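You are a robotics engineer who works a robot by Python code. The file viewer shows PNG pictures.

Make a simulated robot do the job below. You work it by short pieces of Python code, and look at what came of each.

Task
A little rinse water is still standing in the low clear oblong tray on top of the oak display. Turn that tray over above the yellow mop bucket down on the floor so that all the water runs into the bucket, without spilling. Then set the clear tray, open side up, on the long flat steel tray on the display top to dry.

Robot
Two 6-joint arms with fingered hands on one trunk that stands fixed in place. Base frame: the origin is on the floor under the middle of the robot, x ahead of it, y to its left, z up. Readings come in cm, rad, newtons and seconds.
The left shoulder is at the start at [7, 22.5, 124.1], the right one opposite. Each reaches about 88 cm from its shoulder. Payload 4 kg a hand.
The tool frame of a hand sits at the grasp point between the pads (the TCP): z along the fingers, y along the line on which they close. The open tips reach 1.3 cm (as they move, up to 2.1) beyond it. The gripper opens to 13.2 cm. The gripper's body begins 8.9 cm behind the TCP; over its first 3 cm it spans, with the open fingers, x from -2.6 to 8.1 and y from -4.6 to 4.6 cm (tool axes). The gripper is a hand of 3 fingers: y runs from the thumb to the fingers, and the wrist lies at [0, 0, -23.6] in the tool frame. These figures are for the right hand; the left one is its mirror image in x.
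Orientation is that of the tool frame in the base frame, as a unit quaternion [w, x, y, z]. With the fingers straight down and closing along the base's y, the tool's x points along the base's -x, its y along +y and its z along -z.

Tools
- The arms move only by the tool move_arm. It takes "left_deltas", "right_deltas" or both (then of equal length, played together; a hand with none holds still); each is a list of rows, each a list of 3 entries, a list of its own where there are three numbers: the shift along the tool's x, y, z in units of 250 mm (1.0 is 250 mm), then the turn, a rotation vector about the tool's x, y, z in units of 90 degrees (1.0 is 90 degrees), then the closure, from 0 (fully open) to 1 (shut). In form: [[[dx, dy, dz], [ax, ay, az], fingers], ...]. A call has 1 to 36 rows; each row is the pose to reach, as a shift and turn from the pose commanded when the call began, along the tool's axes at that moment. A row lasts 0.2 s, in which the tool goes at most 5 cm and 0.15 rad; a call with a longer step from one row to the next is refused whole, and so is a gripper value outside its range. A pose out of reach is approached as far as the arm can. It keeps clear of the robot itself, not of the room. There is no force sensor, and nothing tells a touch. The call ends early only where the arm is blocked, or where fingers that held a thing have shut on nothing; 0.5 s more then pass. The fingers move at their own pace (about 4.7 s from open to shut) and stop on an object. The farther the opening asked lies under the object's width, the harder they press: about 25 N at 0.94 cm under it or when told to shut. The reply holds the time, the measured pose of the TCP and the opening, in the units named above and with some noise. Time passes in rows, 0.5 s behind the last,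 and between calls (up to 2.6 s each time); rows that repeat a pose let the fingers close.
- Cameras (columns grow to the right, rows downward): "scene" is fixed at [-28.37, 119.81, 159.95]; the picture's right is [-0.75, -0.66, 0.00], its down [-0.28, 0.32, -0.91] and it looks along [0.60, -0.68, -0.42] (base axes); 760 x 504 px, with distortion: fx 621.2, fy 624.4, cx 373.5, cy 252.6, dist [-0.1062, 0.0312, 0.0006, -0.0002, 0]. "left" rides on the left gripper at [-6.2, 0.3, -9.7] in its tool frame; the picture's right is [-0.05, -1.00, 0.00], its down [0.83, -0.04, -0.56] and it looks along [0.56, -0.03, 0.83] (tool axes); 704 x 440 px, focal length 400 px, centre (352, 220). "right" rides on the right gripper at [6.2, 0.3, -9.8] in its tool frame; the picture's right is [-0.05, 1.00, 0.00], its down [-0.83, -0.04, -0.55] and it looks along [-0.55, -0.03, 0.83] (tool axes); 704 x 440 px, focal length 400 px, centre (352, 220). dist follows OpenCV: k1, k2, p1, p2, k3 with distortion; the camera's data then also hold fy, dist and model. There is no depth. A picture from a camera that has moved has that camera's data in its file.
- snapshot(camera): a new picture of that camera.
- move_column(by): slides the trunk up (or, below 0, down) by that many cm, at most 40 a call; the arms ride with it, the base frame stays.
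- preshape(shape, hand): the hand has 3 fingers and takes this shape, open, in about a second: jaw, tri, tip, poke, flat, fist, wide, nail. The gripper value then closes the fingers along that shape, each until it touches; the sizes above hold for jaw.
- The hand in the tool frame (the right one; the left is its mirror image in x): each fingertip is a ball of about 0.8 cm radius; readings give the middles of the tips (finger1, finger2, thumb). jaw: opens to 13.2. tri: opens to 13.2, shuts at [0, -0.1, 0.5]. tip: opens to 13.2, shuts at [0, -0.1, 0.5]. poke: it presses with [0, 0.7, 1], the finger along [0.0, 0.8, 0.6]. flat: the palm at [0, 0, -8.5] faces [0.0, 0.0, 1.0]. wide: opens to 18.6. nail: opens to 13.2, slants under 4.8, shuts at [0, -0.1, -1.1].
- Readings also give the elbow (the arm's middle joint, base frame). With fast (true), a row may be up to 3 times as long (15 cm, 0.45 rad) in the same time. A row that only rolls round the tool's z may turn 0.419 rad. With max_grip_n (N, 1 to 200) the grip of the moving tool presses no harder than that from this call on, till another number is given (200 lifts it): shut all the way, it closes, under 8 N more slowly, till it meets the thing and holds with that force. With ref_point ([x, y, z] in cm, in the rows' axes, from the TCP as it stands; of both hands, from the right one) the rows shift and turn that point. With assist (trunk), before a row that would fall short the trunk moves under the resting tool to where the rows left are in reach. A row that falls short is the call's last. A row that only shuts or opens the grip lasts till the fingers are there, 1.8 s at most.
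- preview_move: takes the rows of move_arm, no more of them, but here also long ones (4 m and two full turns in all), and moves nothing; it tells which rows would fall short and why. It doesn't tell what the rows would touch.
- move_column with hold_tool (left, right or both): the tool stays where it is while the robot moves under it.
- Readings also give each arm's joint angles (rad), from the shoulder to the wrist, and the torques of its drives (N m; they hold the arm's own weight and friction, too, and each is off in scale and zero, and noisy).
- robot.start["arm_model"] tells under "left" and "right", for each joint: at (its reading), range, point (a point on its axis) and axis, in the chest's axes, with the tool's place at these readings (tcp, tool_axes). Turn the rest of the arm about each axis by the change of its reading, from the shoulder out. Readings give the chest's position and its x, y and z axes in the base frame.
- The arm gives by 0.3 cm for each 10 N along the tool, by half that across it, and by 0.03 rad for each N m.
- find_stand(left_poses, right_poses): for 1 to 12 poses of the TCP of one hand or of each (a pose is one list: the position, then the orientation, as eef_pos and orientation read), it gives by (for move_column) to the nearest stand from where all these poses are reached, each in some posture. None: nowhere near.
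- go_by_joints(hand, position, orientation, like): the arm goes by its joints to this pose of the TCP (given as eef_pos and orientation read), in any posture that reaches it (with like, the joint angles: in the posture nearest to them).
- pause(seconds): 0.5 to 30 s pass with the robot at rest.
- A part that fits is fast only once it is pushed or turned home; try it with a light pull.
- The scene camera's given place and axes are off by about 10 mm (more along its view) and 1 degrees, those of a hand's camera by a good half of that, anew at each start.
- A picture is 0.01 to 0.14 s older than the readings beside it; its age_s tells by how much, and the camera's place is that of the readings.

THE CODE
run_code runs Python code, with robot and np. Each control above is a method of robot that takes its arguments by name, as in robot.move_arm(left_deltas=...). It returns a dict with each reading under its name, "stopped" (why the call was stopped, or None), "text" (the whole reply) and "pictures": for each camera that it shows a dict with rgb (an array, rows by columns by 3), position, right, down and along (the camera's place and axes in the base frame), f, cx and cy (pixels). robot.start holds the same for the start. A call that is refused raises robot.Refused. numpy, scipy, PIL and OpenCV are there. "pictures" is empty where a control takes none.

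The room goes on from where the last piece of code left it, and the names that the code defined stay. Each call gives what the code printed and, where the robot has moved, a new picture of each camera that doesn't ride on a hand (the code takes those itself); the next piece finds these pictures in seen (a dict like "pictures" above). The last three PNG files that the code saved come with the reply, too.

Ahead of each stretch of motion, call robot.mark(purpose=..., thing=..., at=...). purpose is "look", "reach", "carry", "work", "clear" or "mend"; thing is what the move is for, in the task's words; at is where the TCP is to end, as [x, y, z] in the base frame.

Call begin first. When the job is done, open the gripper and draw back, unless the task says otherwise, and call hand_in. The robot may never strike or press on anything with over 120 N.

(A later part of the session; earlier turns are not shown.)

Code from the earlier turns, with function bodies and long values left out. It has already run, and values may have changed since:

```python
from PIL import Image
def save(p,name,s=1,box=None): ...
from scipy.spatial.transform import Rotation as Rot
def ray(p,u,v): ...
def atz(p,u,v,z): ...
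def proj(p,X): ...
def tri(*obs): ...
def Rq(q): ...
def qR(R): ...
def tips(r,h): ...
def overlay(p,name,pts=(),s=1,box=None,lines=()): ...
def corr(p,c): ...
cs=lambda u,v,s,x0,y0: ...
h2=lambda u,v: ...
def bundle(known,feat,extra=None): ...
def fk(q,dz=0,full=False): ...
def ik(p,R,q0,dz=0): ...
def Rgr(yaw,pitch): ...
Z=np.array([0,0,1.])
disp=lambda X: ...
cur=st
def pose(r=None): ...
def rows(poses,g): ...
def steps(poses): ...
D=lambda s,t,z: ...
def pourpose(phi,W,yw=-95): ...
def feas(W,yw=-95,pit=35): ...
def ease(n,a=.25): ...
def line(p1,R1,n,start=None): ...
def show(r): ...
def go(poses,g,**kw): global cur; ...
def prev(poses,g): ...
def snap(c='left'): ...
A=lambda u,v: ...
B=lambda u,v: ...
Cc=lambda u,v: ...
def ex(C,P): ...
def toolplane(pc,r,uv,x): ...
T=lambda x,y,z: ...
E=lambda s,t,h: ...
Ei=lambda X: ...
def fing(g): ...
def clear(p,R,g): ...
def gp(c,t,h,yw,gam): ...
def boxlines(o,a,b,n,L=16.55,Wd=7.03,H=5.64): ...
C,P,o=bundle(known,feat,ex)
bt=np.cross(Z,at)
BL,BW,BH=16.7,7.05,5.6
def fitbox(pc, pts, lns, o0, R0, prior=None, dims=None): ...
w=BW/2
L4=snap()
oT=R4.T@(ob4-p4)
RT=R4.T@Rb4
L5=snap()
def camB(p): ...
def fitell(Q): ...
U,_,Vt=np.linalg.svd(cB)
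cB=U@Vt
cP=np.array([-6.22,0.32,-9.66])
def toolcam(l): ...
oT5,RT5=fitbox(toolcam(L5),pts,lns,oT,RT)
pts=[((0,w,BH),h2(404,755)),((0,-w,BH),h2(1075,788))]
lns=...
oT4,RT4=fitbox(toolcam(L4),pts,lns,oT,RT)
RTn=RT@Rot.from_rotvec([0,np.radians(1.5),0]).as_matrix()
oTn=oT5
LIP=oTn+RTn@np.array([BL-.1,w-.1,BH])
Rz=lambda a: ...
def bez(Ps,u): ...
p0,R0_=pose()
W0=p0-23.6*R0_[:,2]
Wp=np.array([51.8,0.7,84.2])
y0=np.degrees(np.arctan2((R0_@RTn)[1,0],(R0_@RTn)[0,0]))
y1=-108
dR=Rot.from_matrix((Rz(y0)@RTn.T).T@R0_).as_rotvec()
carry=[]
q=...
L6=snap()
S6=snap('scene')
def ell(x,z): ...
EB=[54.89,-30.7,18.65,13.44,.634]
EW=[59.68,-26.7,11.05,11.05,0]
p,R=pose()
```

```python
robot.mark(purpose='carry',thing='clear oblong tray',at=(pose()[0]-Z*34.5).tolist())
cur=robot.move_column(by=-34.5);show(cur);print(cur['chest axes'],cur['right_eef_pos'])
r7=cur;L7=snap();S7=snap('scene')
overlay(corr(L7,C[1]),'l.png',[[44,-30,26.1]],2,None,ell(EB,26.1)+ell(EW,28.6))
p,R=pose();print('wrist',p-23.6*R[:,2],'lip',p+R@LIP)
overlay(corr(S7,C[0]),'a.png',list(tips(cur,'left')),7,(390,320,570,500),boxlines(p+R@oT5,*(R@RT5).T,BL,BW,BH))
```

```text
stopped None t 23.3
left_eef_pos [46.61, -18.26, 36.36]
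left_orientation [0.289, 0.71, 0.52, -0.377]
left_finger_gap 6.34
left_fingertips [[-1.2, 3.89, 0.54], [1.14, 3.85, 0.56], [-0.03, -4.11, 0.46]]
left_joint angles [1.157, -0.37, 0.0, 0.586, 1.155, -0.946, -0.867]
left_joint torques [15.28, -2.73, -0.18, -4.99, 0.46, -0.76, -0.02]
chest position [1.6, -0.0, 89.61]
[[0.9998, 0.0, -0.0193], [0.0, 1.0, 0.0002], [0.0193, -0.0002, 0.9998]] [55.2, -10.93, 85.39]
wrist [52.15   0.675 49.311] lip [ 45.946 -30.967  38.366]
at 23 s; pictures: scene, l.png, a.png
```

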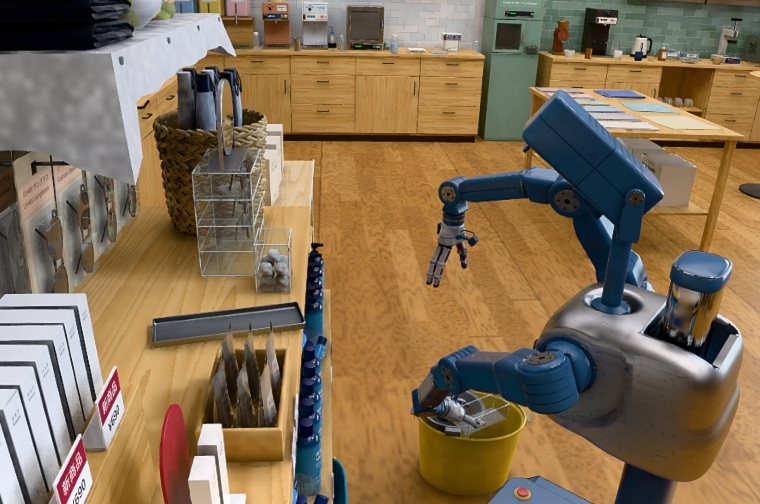

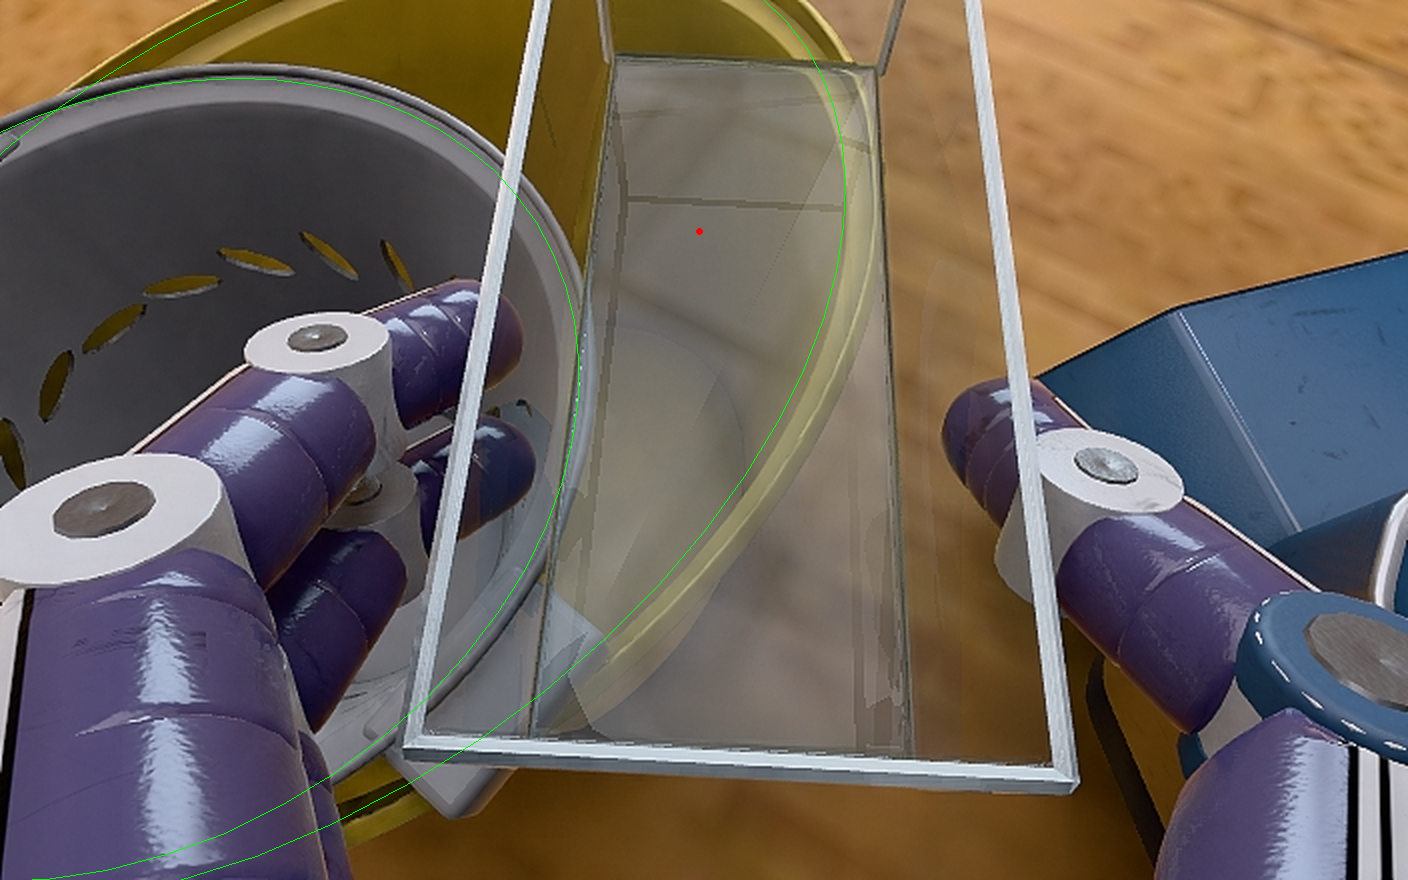

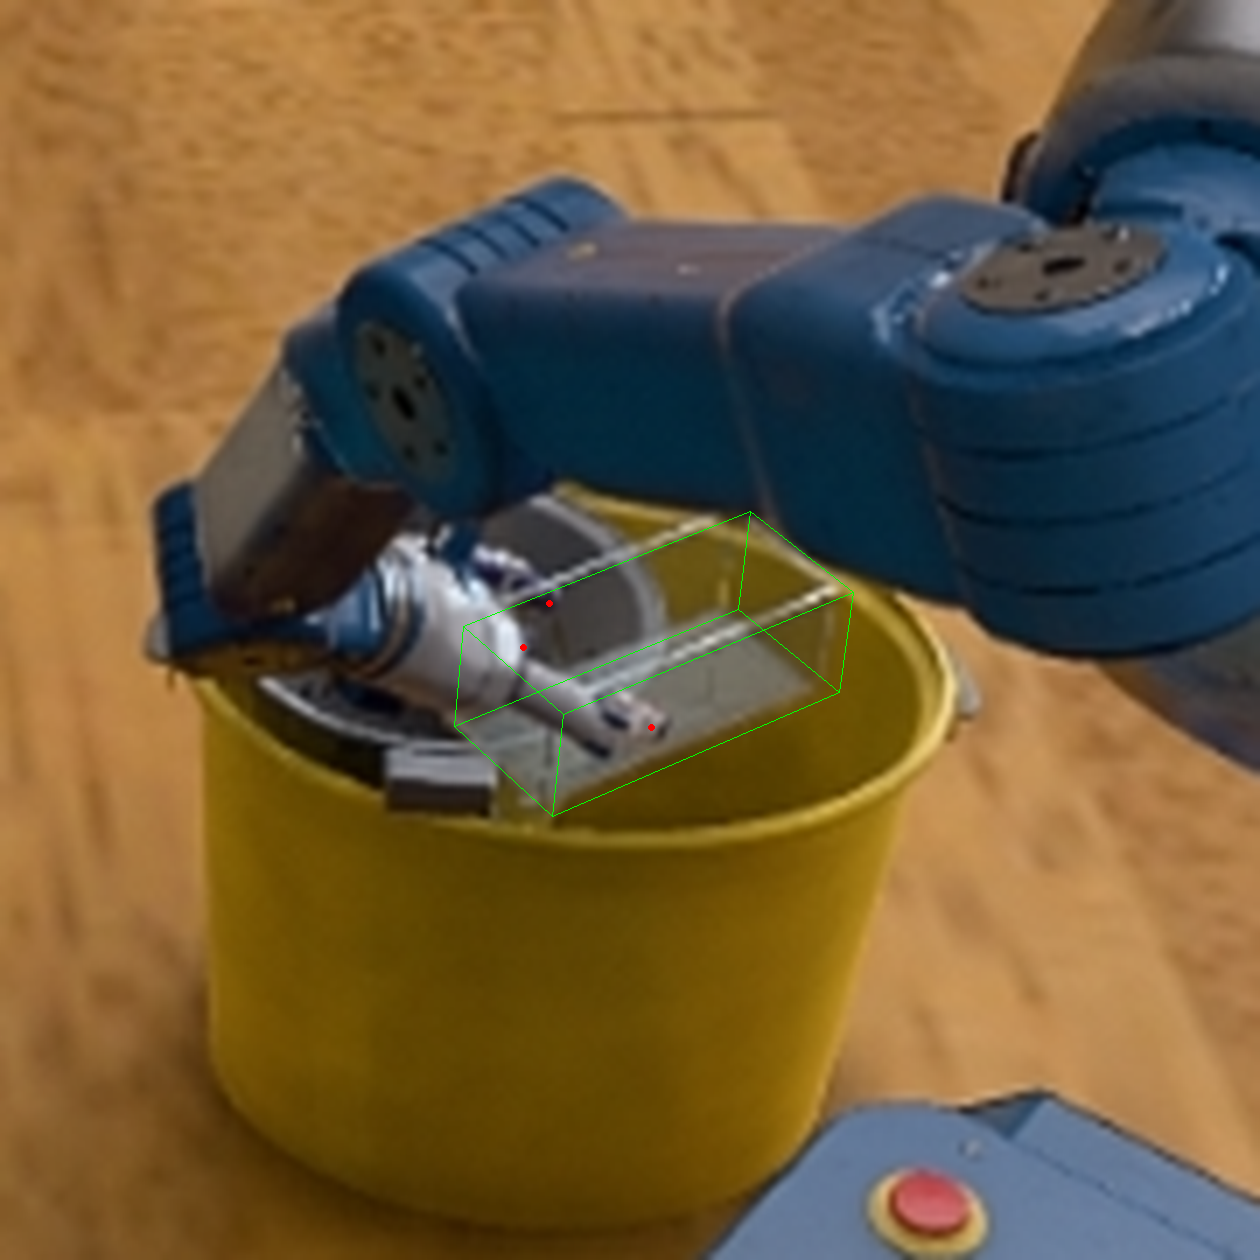

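```python
p7,R7=pose();W7=p7-23.6*R7[:,2];vt=LIP+np.array([0,0,23.6]);v=R7@vt;Lv=np.linalg.norm(v)
az0=np.degrees(np.arctan2(v[1],v[0]));th0=np.degrees(-np.arcsin(v[2]/Lv))
Fr=lambda az,th,ph:Rot.from_euler('ZYX',[az,th,-ph],degrees=True).as_matrix()
Rref=Fr(az0,th0,0).T@R7;print(az0,th0,Lv)
Wq=np.array([51.2,0.5,49.2])
sm=lambda x:(lambda u:u*u*(3-2*u))(np.clip(x,0,1))
def pp(ph):
    a=sm(ph/60);W=W7+(Wq-W7)*a
    th=th0+(27-th0)*sm((ph-10)/52)-30*sm((ph-120)/54)
    xl=(p7+R7@LIP)[0]*(1-a)+a*(43.3+1.2*sm((ph-100)/70))
    az=-np.degrees(np.arccos((xl-W[0])/(Lv*np.cos(np.radians(th)))))
    R=Fr(az,th,ph)@Rref;return W+23.6*R[:,2],R
cor=[oTn+RTn@np.array([s,t,h]) for s in(0,BL) for t in(-w,w) for h in(0,BH)]
hand=[np.array(x) for x in [(2.2,7,-5),(-2.2,7,-5),(2.2,6.5,-1.5),(-2.2,6.5,-1.5),(2,4.8,1),(-8.3,1.5,-10),(-8.3,-1.5,-10)]]
for ph in list(range(0,171,10))+[174]:
    p,R=pp(ph);g=(R@RTn).T@-Z
    lc=min([p+R@c for c in cor],key=lambda x:x[2]);lh=min([p+R@c for c in hand],key=lambda x:x[2])
    print(ph,'tilt',round(np.degrees(np.arccos(-g[2]))),'psi',round(np.degrees(np.arctan2(g[1],g[0]))),'lip',(p+R@LIP).round(1),'low',lc.round(1),lh.round(1),'ctr',(p+R@np.mean(cor,0)).round(1))
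phs=list(np.cumsum([1.5,3.5,5,6,6.5,6.5,6.5,6,5.5,4.5,4,3.5]+[3]*16+[3.5,3.5,3,2,1]))
pour1=[pp(x) for x in phs];print(len(phs),phs[-1])
prev(pour1+[pp(140),pp(160),pp(174)],1)
```

```text
-101.09219110488247 18.7490163415668 34.05178427365867
0 tilt 0 psi 148 lip [ 45.9 -31.   38.4] low [ 51.2 -15.2  32.7] [ 51.3 -19.4  34.2] ctr [ 45.2 -22.1  35.5]
10 tilt 10 psi 97 lip [ 45.8 -31.   38.4] low [ 49.2 -14.8  32.5] [ 49.8 -19.   33.8] ctr [ 44.2 -22.   36. ]
20 tilt 19 psi 92 lip [ 45.3 -30.8  37.9] low [ 47.  -14.2  32.4] [ 48.  -18.5  33.4] ctr [ 42.9 -21.8  36.3]
30 tilt 28 psi 87 lip [ 44.6 -30.3  36.8] low [ 42.1 -29.8  31.8] [ 46.2 -17.6  32.8] ctr [ 41.7 -21.4  36.2]
40 tilt 38 psi 82 lip [ 44.  -29.7  35.5] low [ 40.7 -29.   31. ] [ 44.4 -16.7  32.3] ctr [ 40.6 -21.   36. ]
50 tilt 47 psi 79 lip [ 43.5 -29.1  34.3] low [ 39.6 -28.3  30.4] [ 42.7 -15.9  32.2] ctr [ 39.8 -20.7  36. ]
60 tilt 56 psi 77 lip [ 43.3 -28.8  33.8] low [ 38.8 -28.1  30.5] [ 43.4 -13.4  32.4] ctr [ 39.3 -20.8  36.5]
70 tilt 64 psi 75 lip [ 43.3 -28.8  33.7] low [ 38.3 -28.4  31.2] [ 42.  -13.4  33.1] ctr [ 39.2 -21.2  37.4]
80 tilt 73 psi 74 lip [ 43.3 -28.8  33.7] low [ 38.  -28.7  32. ] [ 40.8 -13.5  34. ] ctr [ 39.2 -21.7  38.3]
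90 tilt 82 psi 71 lip [ 43.3 -28.8  33.7] low [ 37.8 -29.1  32.8] [ 43.5 -16.   34.9] ctr [ 39.4 -22.2  39.2]
100 tilt 90 psi 68 lip [ 43.3 -28.8  33.7] low [ 43.3 -28.8  33.6] [ 42.7 -16.1  35.4] ctr [ 39.8 -22.7  40. ]
110 tilt 98 psi 65 lip [ 43.4 -28.8  33.7] low [ 43.4 -28.9  33.6] [ 42.1 -16.2  36.1] ctr [ 40.4 -23.3  40.7]
120 tilt 106 psi 60 lip [ 43.5 -28.9  33.7] low [ 43.5 -28.9  33.6] [ 41.6 -16.5  36.8] ctr [ 41.2 -23.9  41.3]
130 tilt 115 psi 57 lip [ 43.8 -29.6  35.2] low [ 43.7 -29.7  35.1] [ 41.2 -17.5  38.6] ctr [ 42.3 -24.7  43. ]
140 tilt 126 psi 56 lip [ 44.  -31.1  38.8] low [ 44.  -31.2  38.7] [ 51.2 -13.4  41.2] ctr [ 43.6 -25.8  46.5]
150 tilt 139 psi 55 lip [ 44.3 -32.4  43.6] low [ 44.2 -32.4  43.5] [ 50.6 -14.1  42.8] ctr [ 44.9 -26.2  50.6]
160 tilt 151 psi 52 lip [ 44.4 -32.9  48. ] low [ 44.3 -32.9  47.9] [ 49.9 -14.7  44.3] ctr [ 46.2 -26.1  54.2]
170 tilt 161 psi 38 lip [ 44.5 -32.9  50.7] low [ 44.4 -32.9  50.7] [ 49.1 -14.9  45.3] ctr [ 47.4 -25.8  56.2]
174 tilt 163 psi 27 lip [ 44.5 -32.8  51. ] low [ 44.4 -32.9  50.9] [ 48.8 -14.8  45.4] ctr [ 47.8 -25.8  56.3]
33 120.0
(np.float64(7.383845394013053), 0.4465374093004409) every row is in reach
left fingertips at the last pose, as now bent (base frame): [[44.1, -22.3, 55.0], [43.8, -21.5, 57.3], [51.8, -22.5, 57.4]]
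at 23 s; pictures: scene
```

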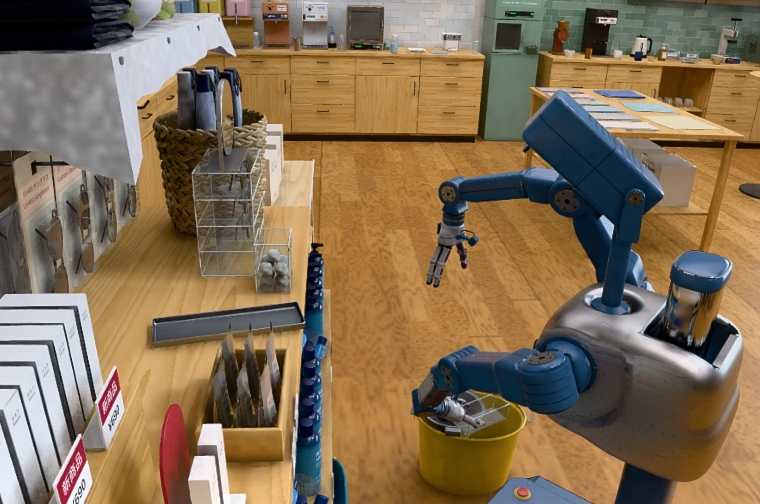

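```python
Wq=np.array([51.3,0.3,49.3])
def pp(ph):
    a=sm(ph/60);W=W7+(Wq-W7)*a
    th=th0+(27.5-th0)*sm((ph-10)/52)-30.5*sm((ph-120)/54)
    xl=(p7+R7@LIP)[0]*(1-a)+a*(44.7+.3*sm((ph-100)/70))
    az=-np.degrees(np.arccos((xl-W[0])/(Lv*np.cos(np.radians(th)))))
    R=Fr(az,th,ph)@Rref;return W+23.6*R[:,2],R
phs=list(np.cumsum([1.5,3.5,5,6,6.5,6.5,6.5,6,5.5,4.5,4,3,2.5,2,2]))
pour1=[pp(x) for x in phs];print(phs[-1])
pv=robot.preview_move(left_deltas=rows(pour1+[pp(x) for x in (80,100,120,140,160,174)],1))['text'];print(pv)
if pv.startswith('every'):
    robot.mark(purpose='work',thing='clear oblong tray, turned over above the yellow mop bucket',at=pp(174)[0].tolist())
    go(pour1,1)
    r8=cur;S8=snap('scene');L8=snap();save(L8,'l.png',2)
    p,R=pose();X=p+R@LIP;print(X)
    overlay(corr(S8,C[0]),'a.png',[X,[X[0],X[1],26]],8,(410,360,560,500))
```

```text
65.0
every row is in reach
left fingertips at the last pose, as now bent (base frame): [[44.4, -22.6, 55.1], [44.1, -21.8, 57.4], [52.2, -22.7, 57.5]]
steps (np.float64(0.7378300478828252), 0.11526725250930621)
stopped None t 26.5
left_eef_pos [41.07, -17.7, 38.1]
left_orientation [-0.042, 0.368, 0.778, -0.508]
left_finger_gap 6.34
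left_fingertips [[-1.2, 3.89, 0.54], [1.14, 3.85, 0.56], [-0.03, -4.11, 0.46]]
left_joint angles [1.18, -0.382, 0.0, 0.646, 1.061, -1.115, 0.272]
left_joint torques [15.42, -2.66, -0.05, -4.23, 0.6, -1.0, -0.02]
chest position [1.61, 0.01, 89.6]
err [ 0.094 -0.037  0.101] [ 0.    -0.004 -0.004]
[ 44.76  -29.226  33.688]
at 27 s; pictures: scene, l.png, a.png
```

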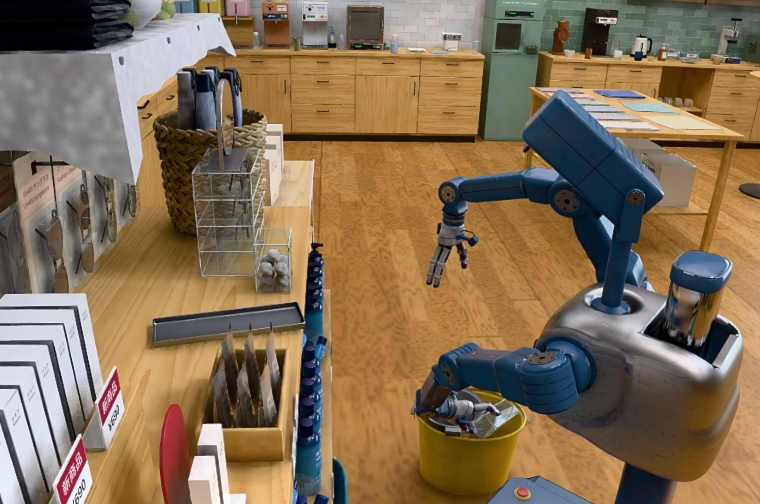

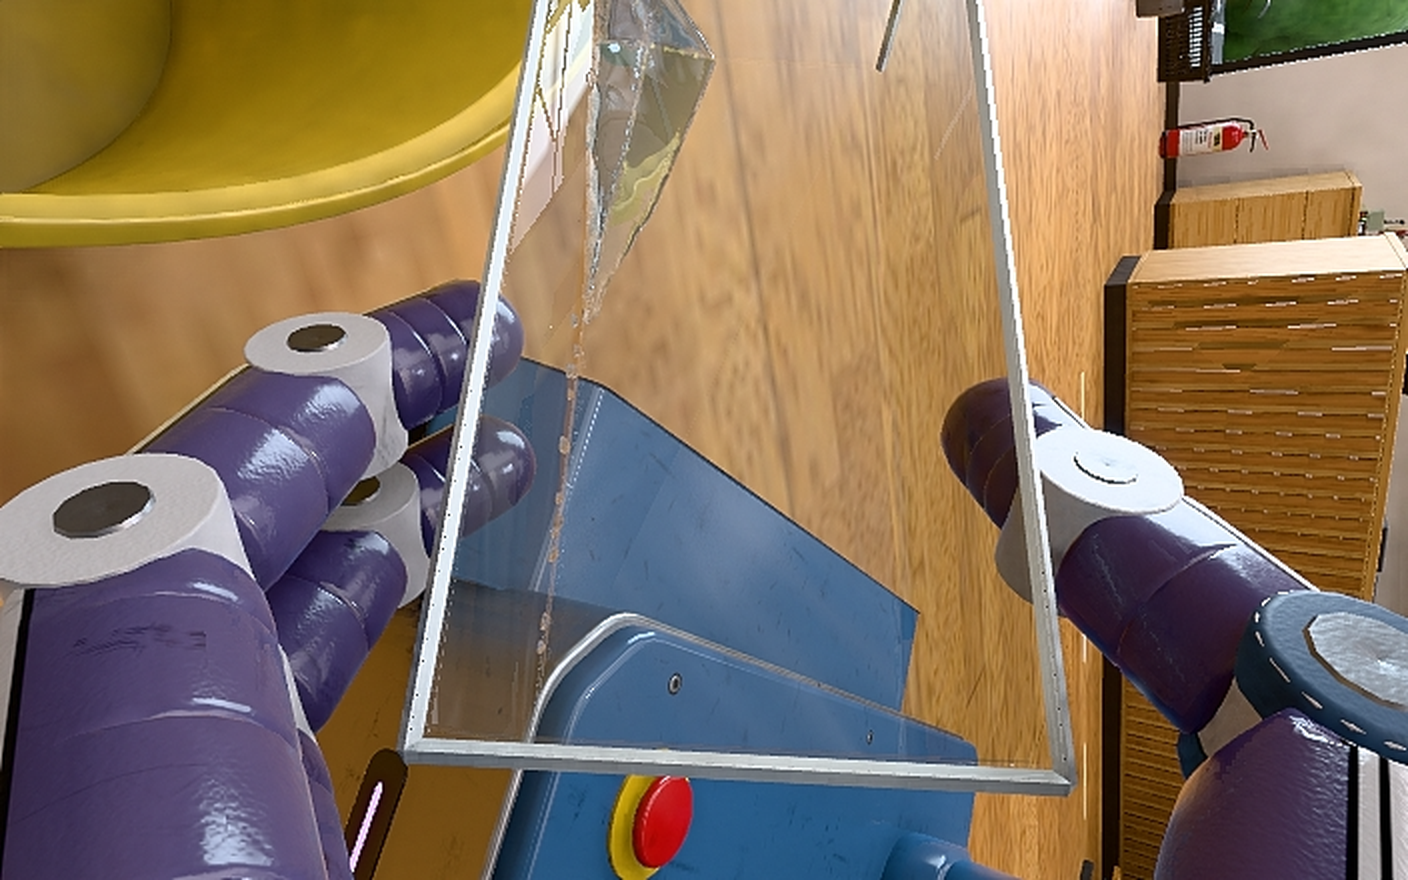

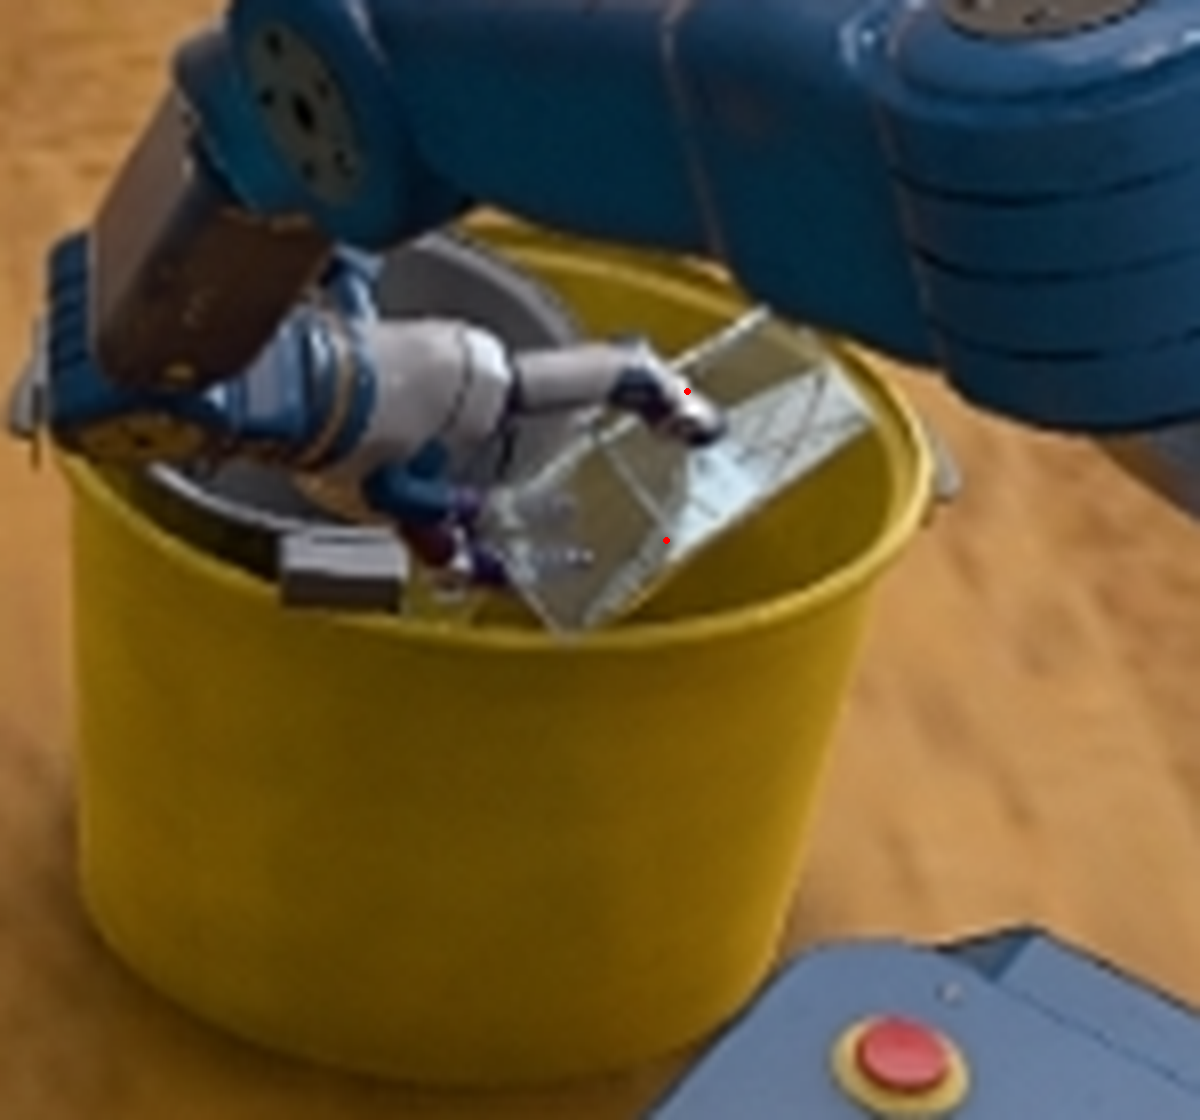

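```python
phs=65+np.cumsum([1,2,2]+[1.7]*10+[2,2,2.5,2.5,3,3,3,3,2.5,1.5]);print(phs[-1])
go([pp(x) for x in phs],1)
r9=cur;S9=snap('scene');L9=snap();save(L9,'l.png',2)
p,R=pose();X=p+R@LIP;print(X)
overlay(corr(S9,C[0]),'a.png',[X,[X[0],X[1],26]],8,(410,360,560,500))
R9=snap('right');save(R9,'r.png',2)
```

```text
112.0
steps (np.float64(0.32837184139006736), 0.05246184965784412)
stopped None t 33.1
left_eef_pos [41.7, -20.25, 42.15]
left_orientation [-0.238, 0.011, 0.807, -0.541]
left_finger_gap 6.34
left_fingertips [[-1.2, 3.89, 0.54], [1.14, 3.85, 0.56], [-0.03, -4.11, 0.46]]
left_joint angles [1.182, -0.384, 0.0, 0.658, 1.264, -1.222, 0.981]
left_joint torques [14.79, -2.89, -0.07, -4.26, 0.47, -1.07, -0.01]
chest position [1.6, 0.01, 89.6]
err [-0.084 -0.14  -0.089] [ 0.001 -0.005  0.007]
[ 44.744 -29.293  33.496]
at 34 s; pictures: scene, l.png, a.png, r.png
```

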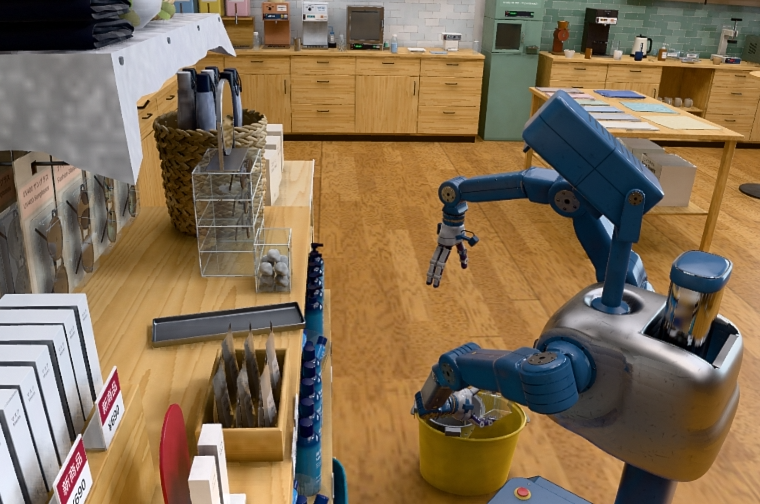

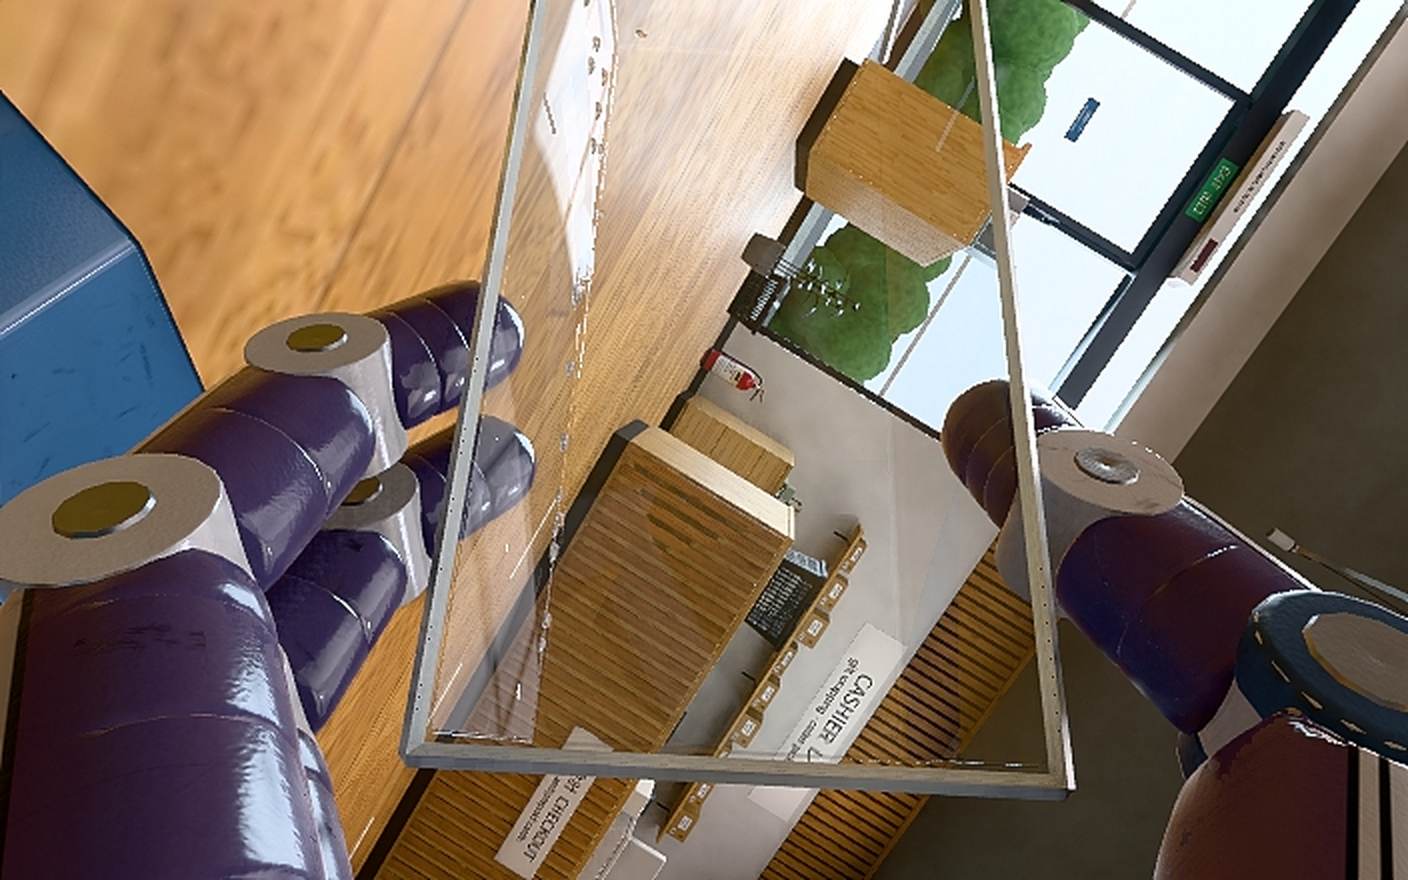

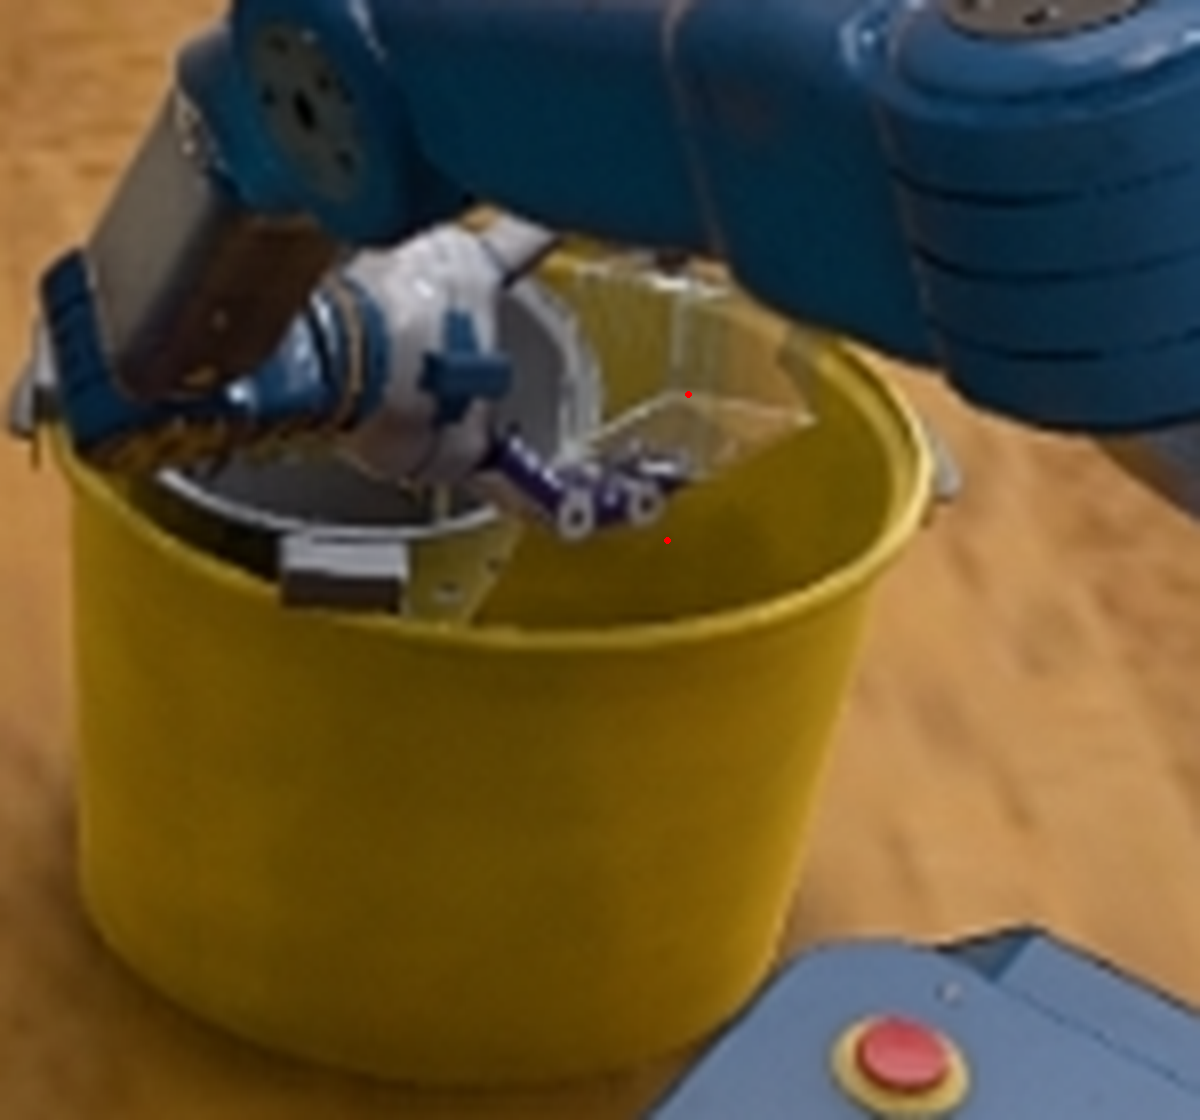

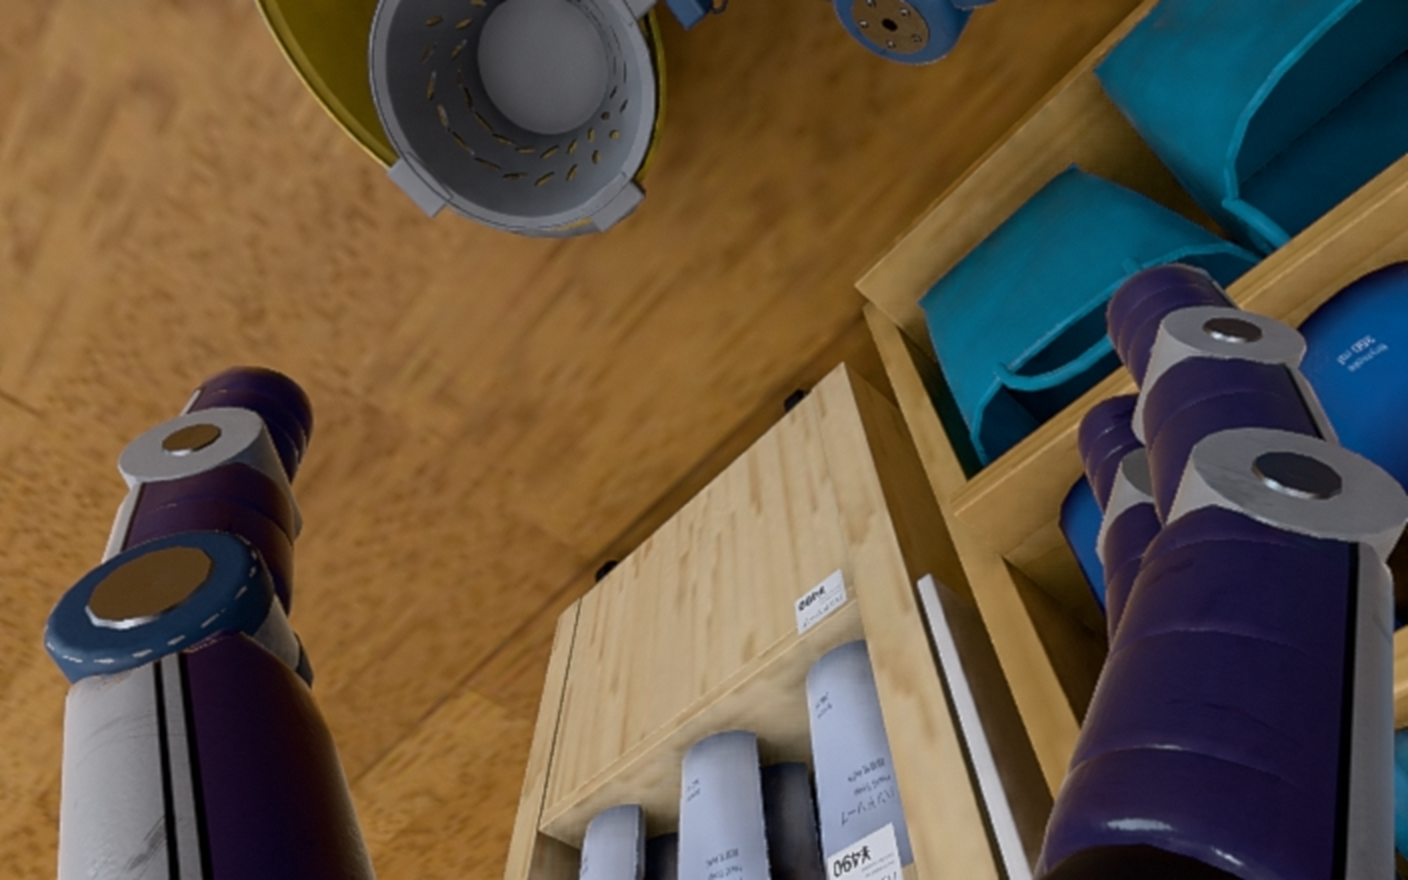

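```python
phs=list(112+62*ease(15))+[174]*6
go([pp(x) for x in phs],1)
r10=cur;S10=snap('scene');L10=snap();save(L10,'l.png',2)
p,R=pose();X=p+R@LIP;print(X,(R@RTn)[:,2])
save(S10,'a.png',7,(400,330,570,500))
```

```text
steps (np.float64(1.9980880728725823), 0.11593628147358435)
stopped None t 40.6
left_eef_pos [48.21, -21.91, 56.68]
left_orientation [0.566, 0.349, -0.471, 0.58]
left_finger_gap 6.34
left_fingertips [[-1.2, 3.84, 0.41], [1.14, 3.85, 0.56], [0.07, -4.18, 0.4]]
left_joint angles [1.173, -0.38, 0.0, 0.642, 1.836, -1.613, 1.906]
left_joint torques [15.63, -3.3, -0.1, -4.65, 0.52, -1.05, -0.03]
chest position [1.6, 0.01, 89.6]
err [-0.079  0.034  0.093] [-0.005 -0.002 -0.   ]
[ 44.93  -33.108  51.223] [ 0.147  0.249 -0.957]
at 41 s; pictures: scene, l.png, a.png
```

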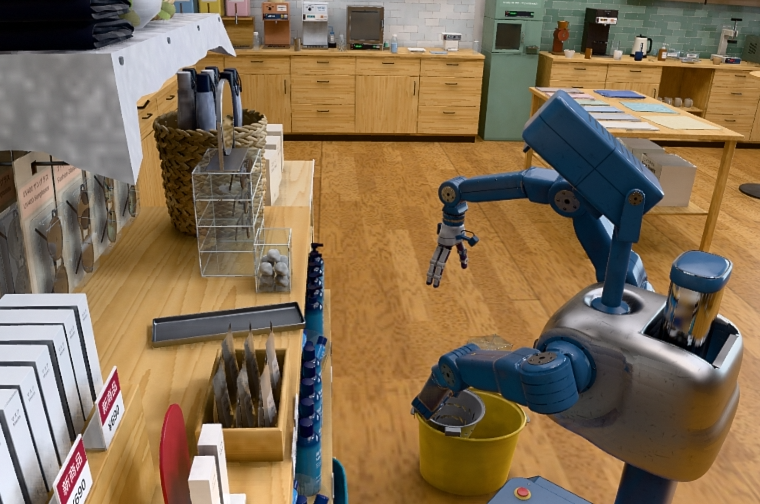

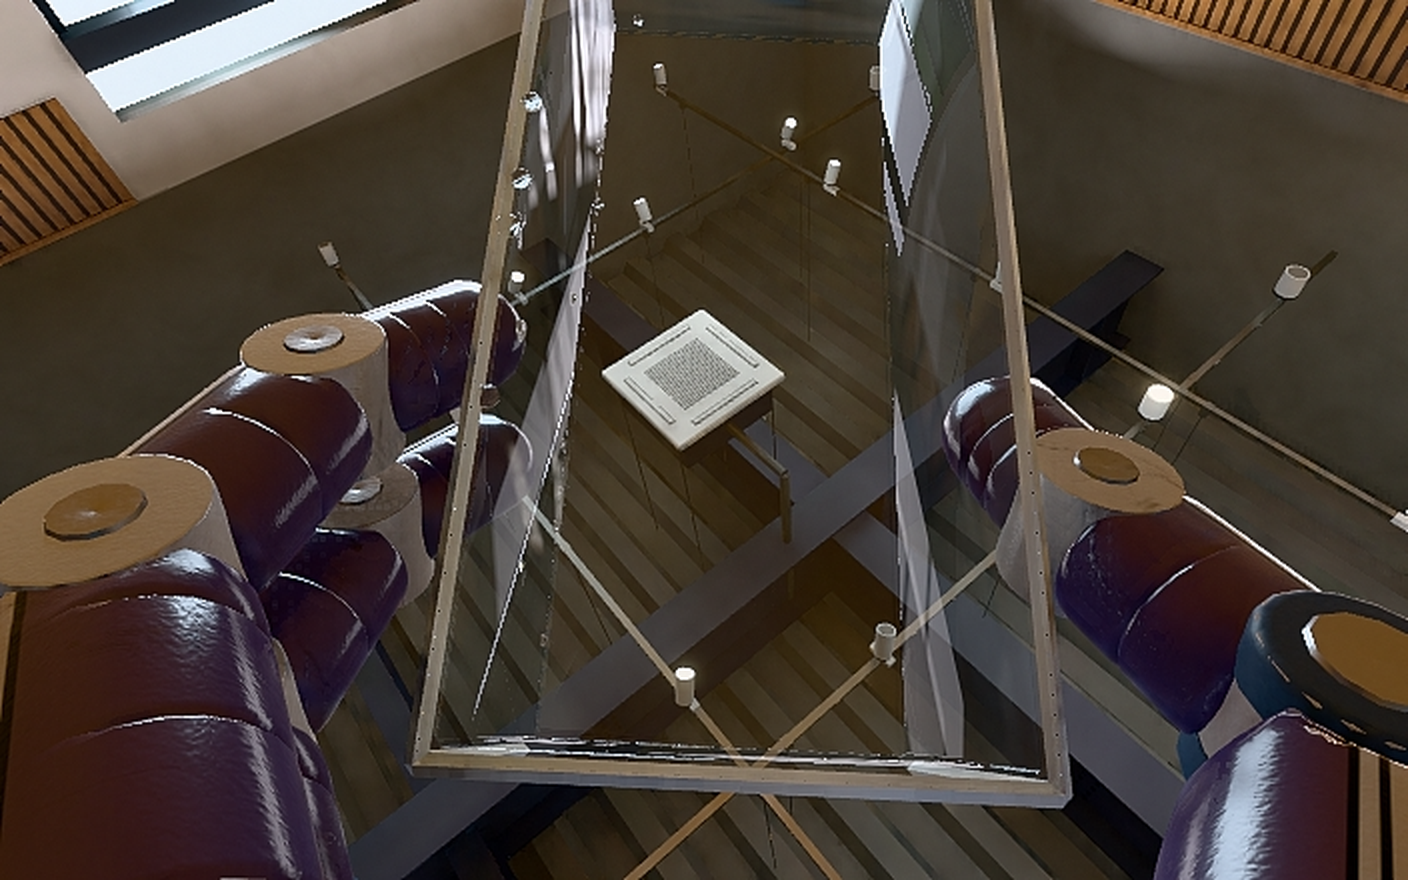

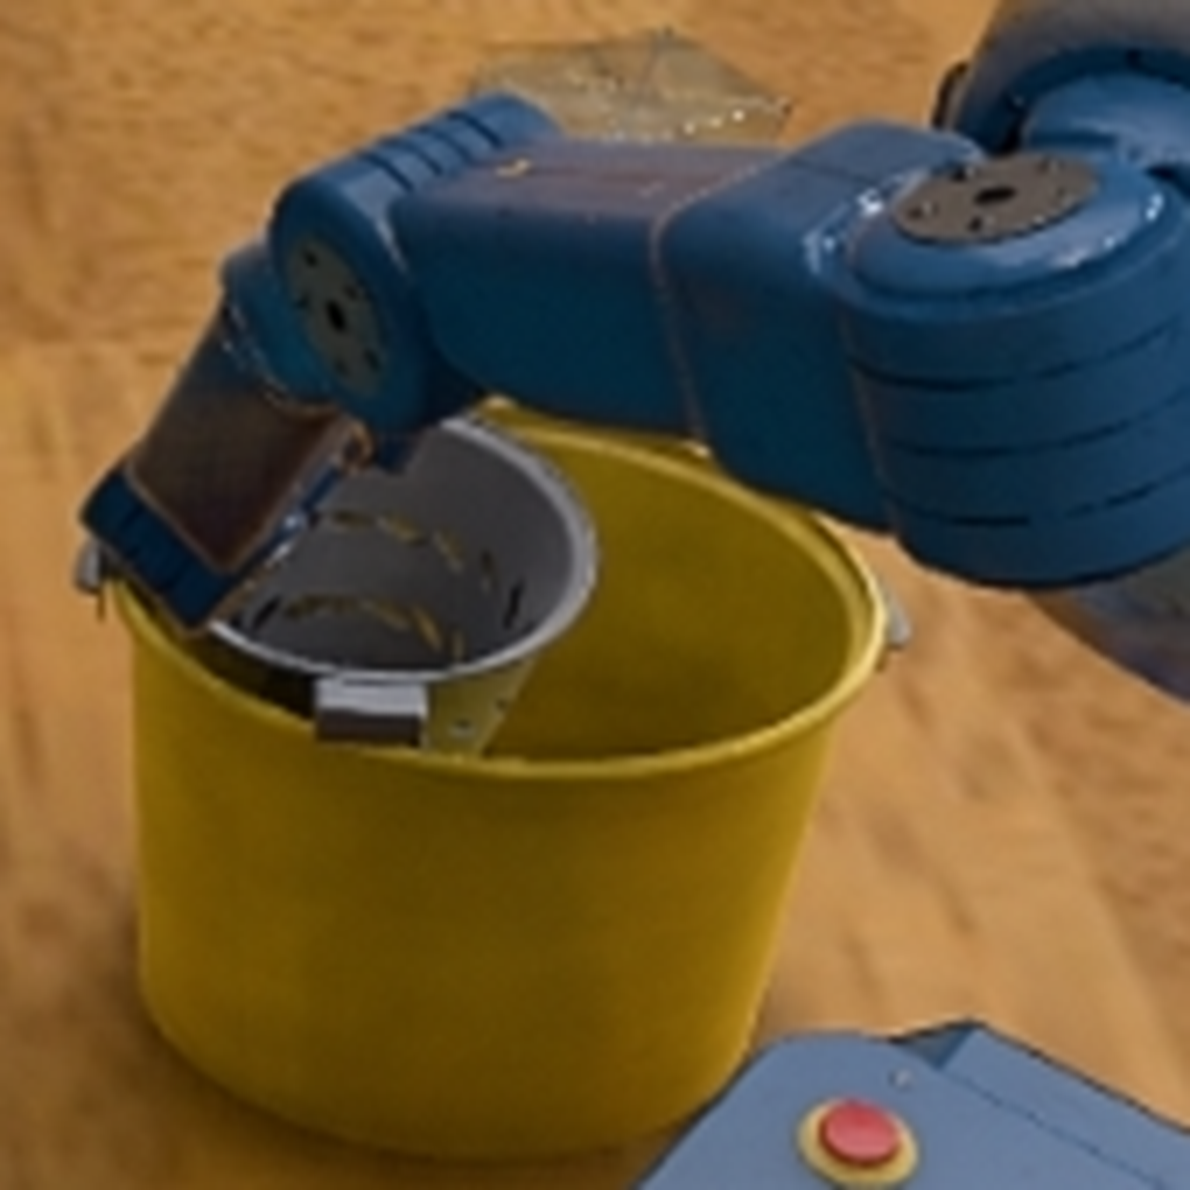

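```python
cur=robot.pause(seconds=2);print(cur['clock'])
L11=snap()
a=np.hstack([np.asarray(x['rgb'])[0:400,190:350] for x in (L9,L10,L11)])
Image.fromarray(a.astype(np.uint8)).resize((1440,1200),Image.LANCZOS).save('l.png')
```

```text
45.5
at 46 s; pictures: scene, l.png
```

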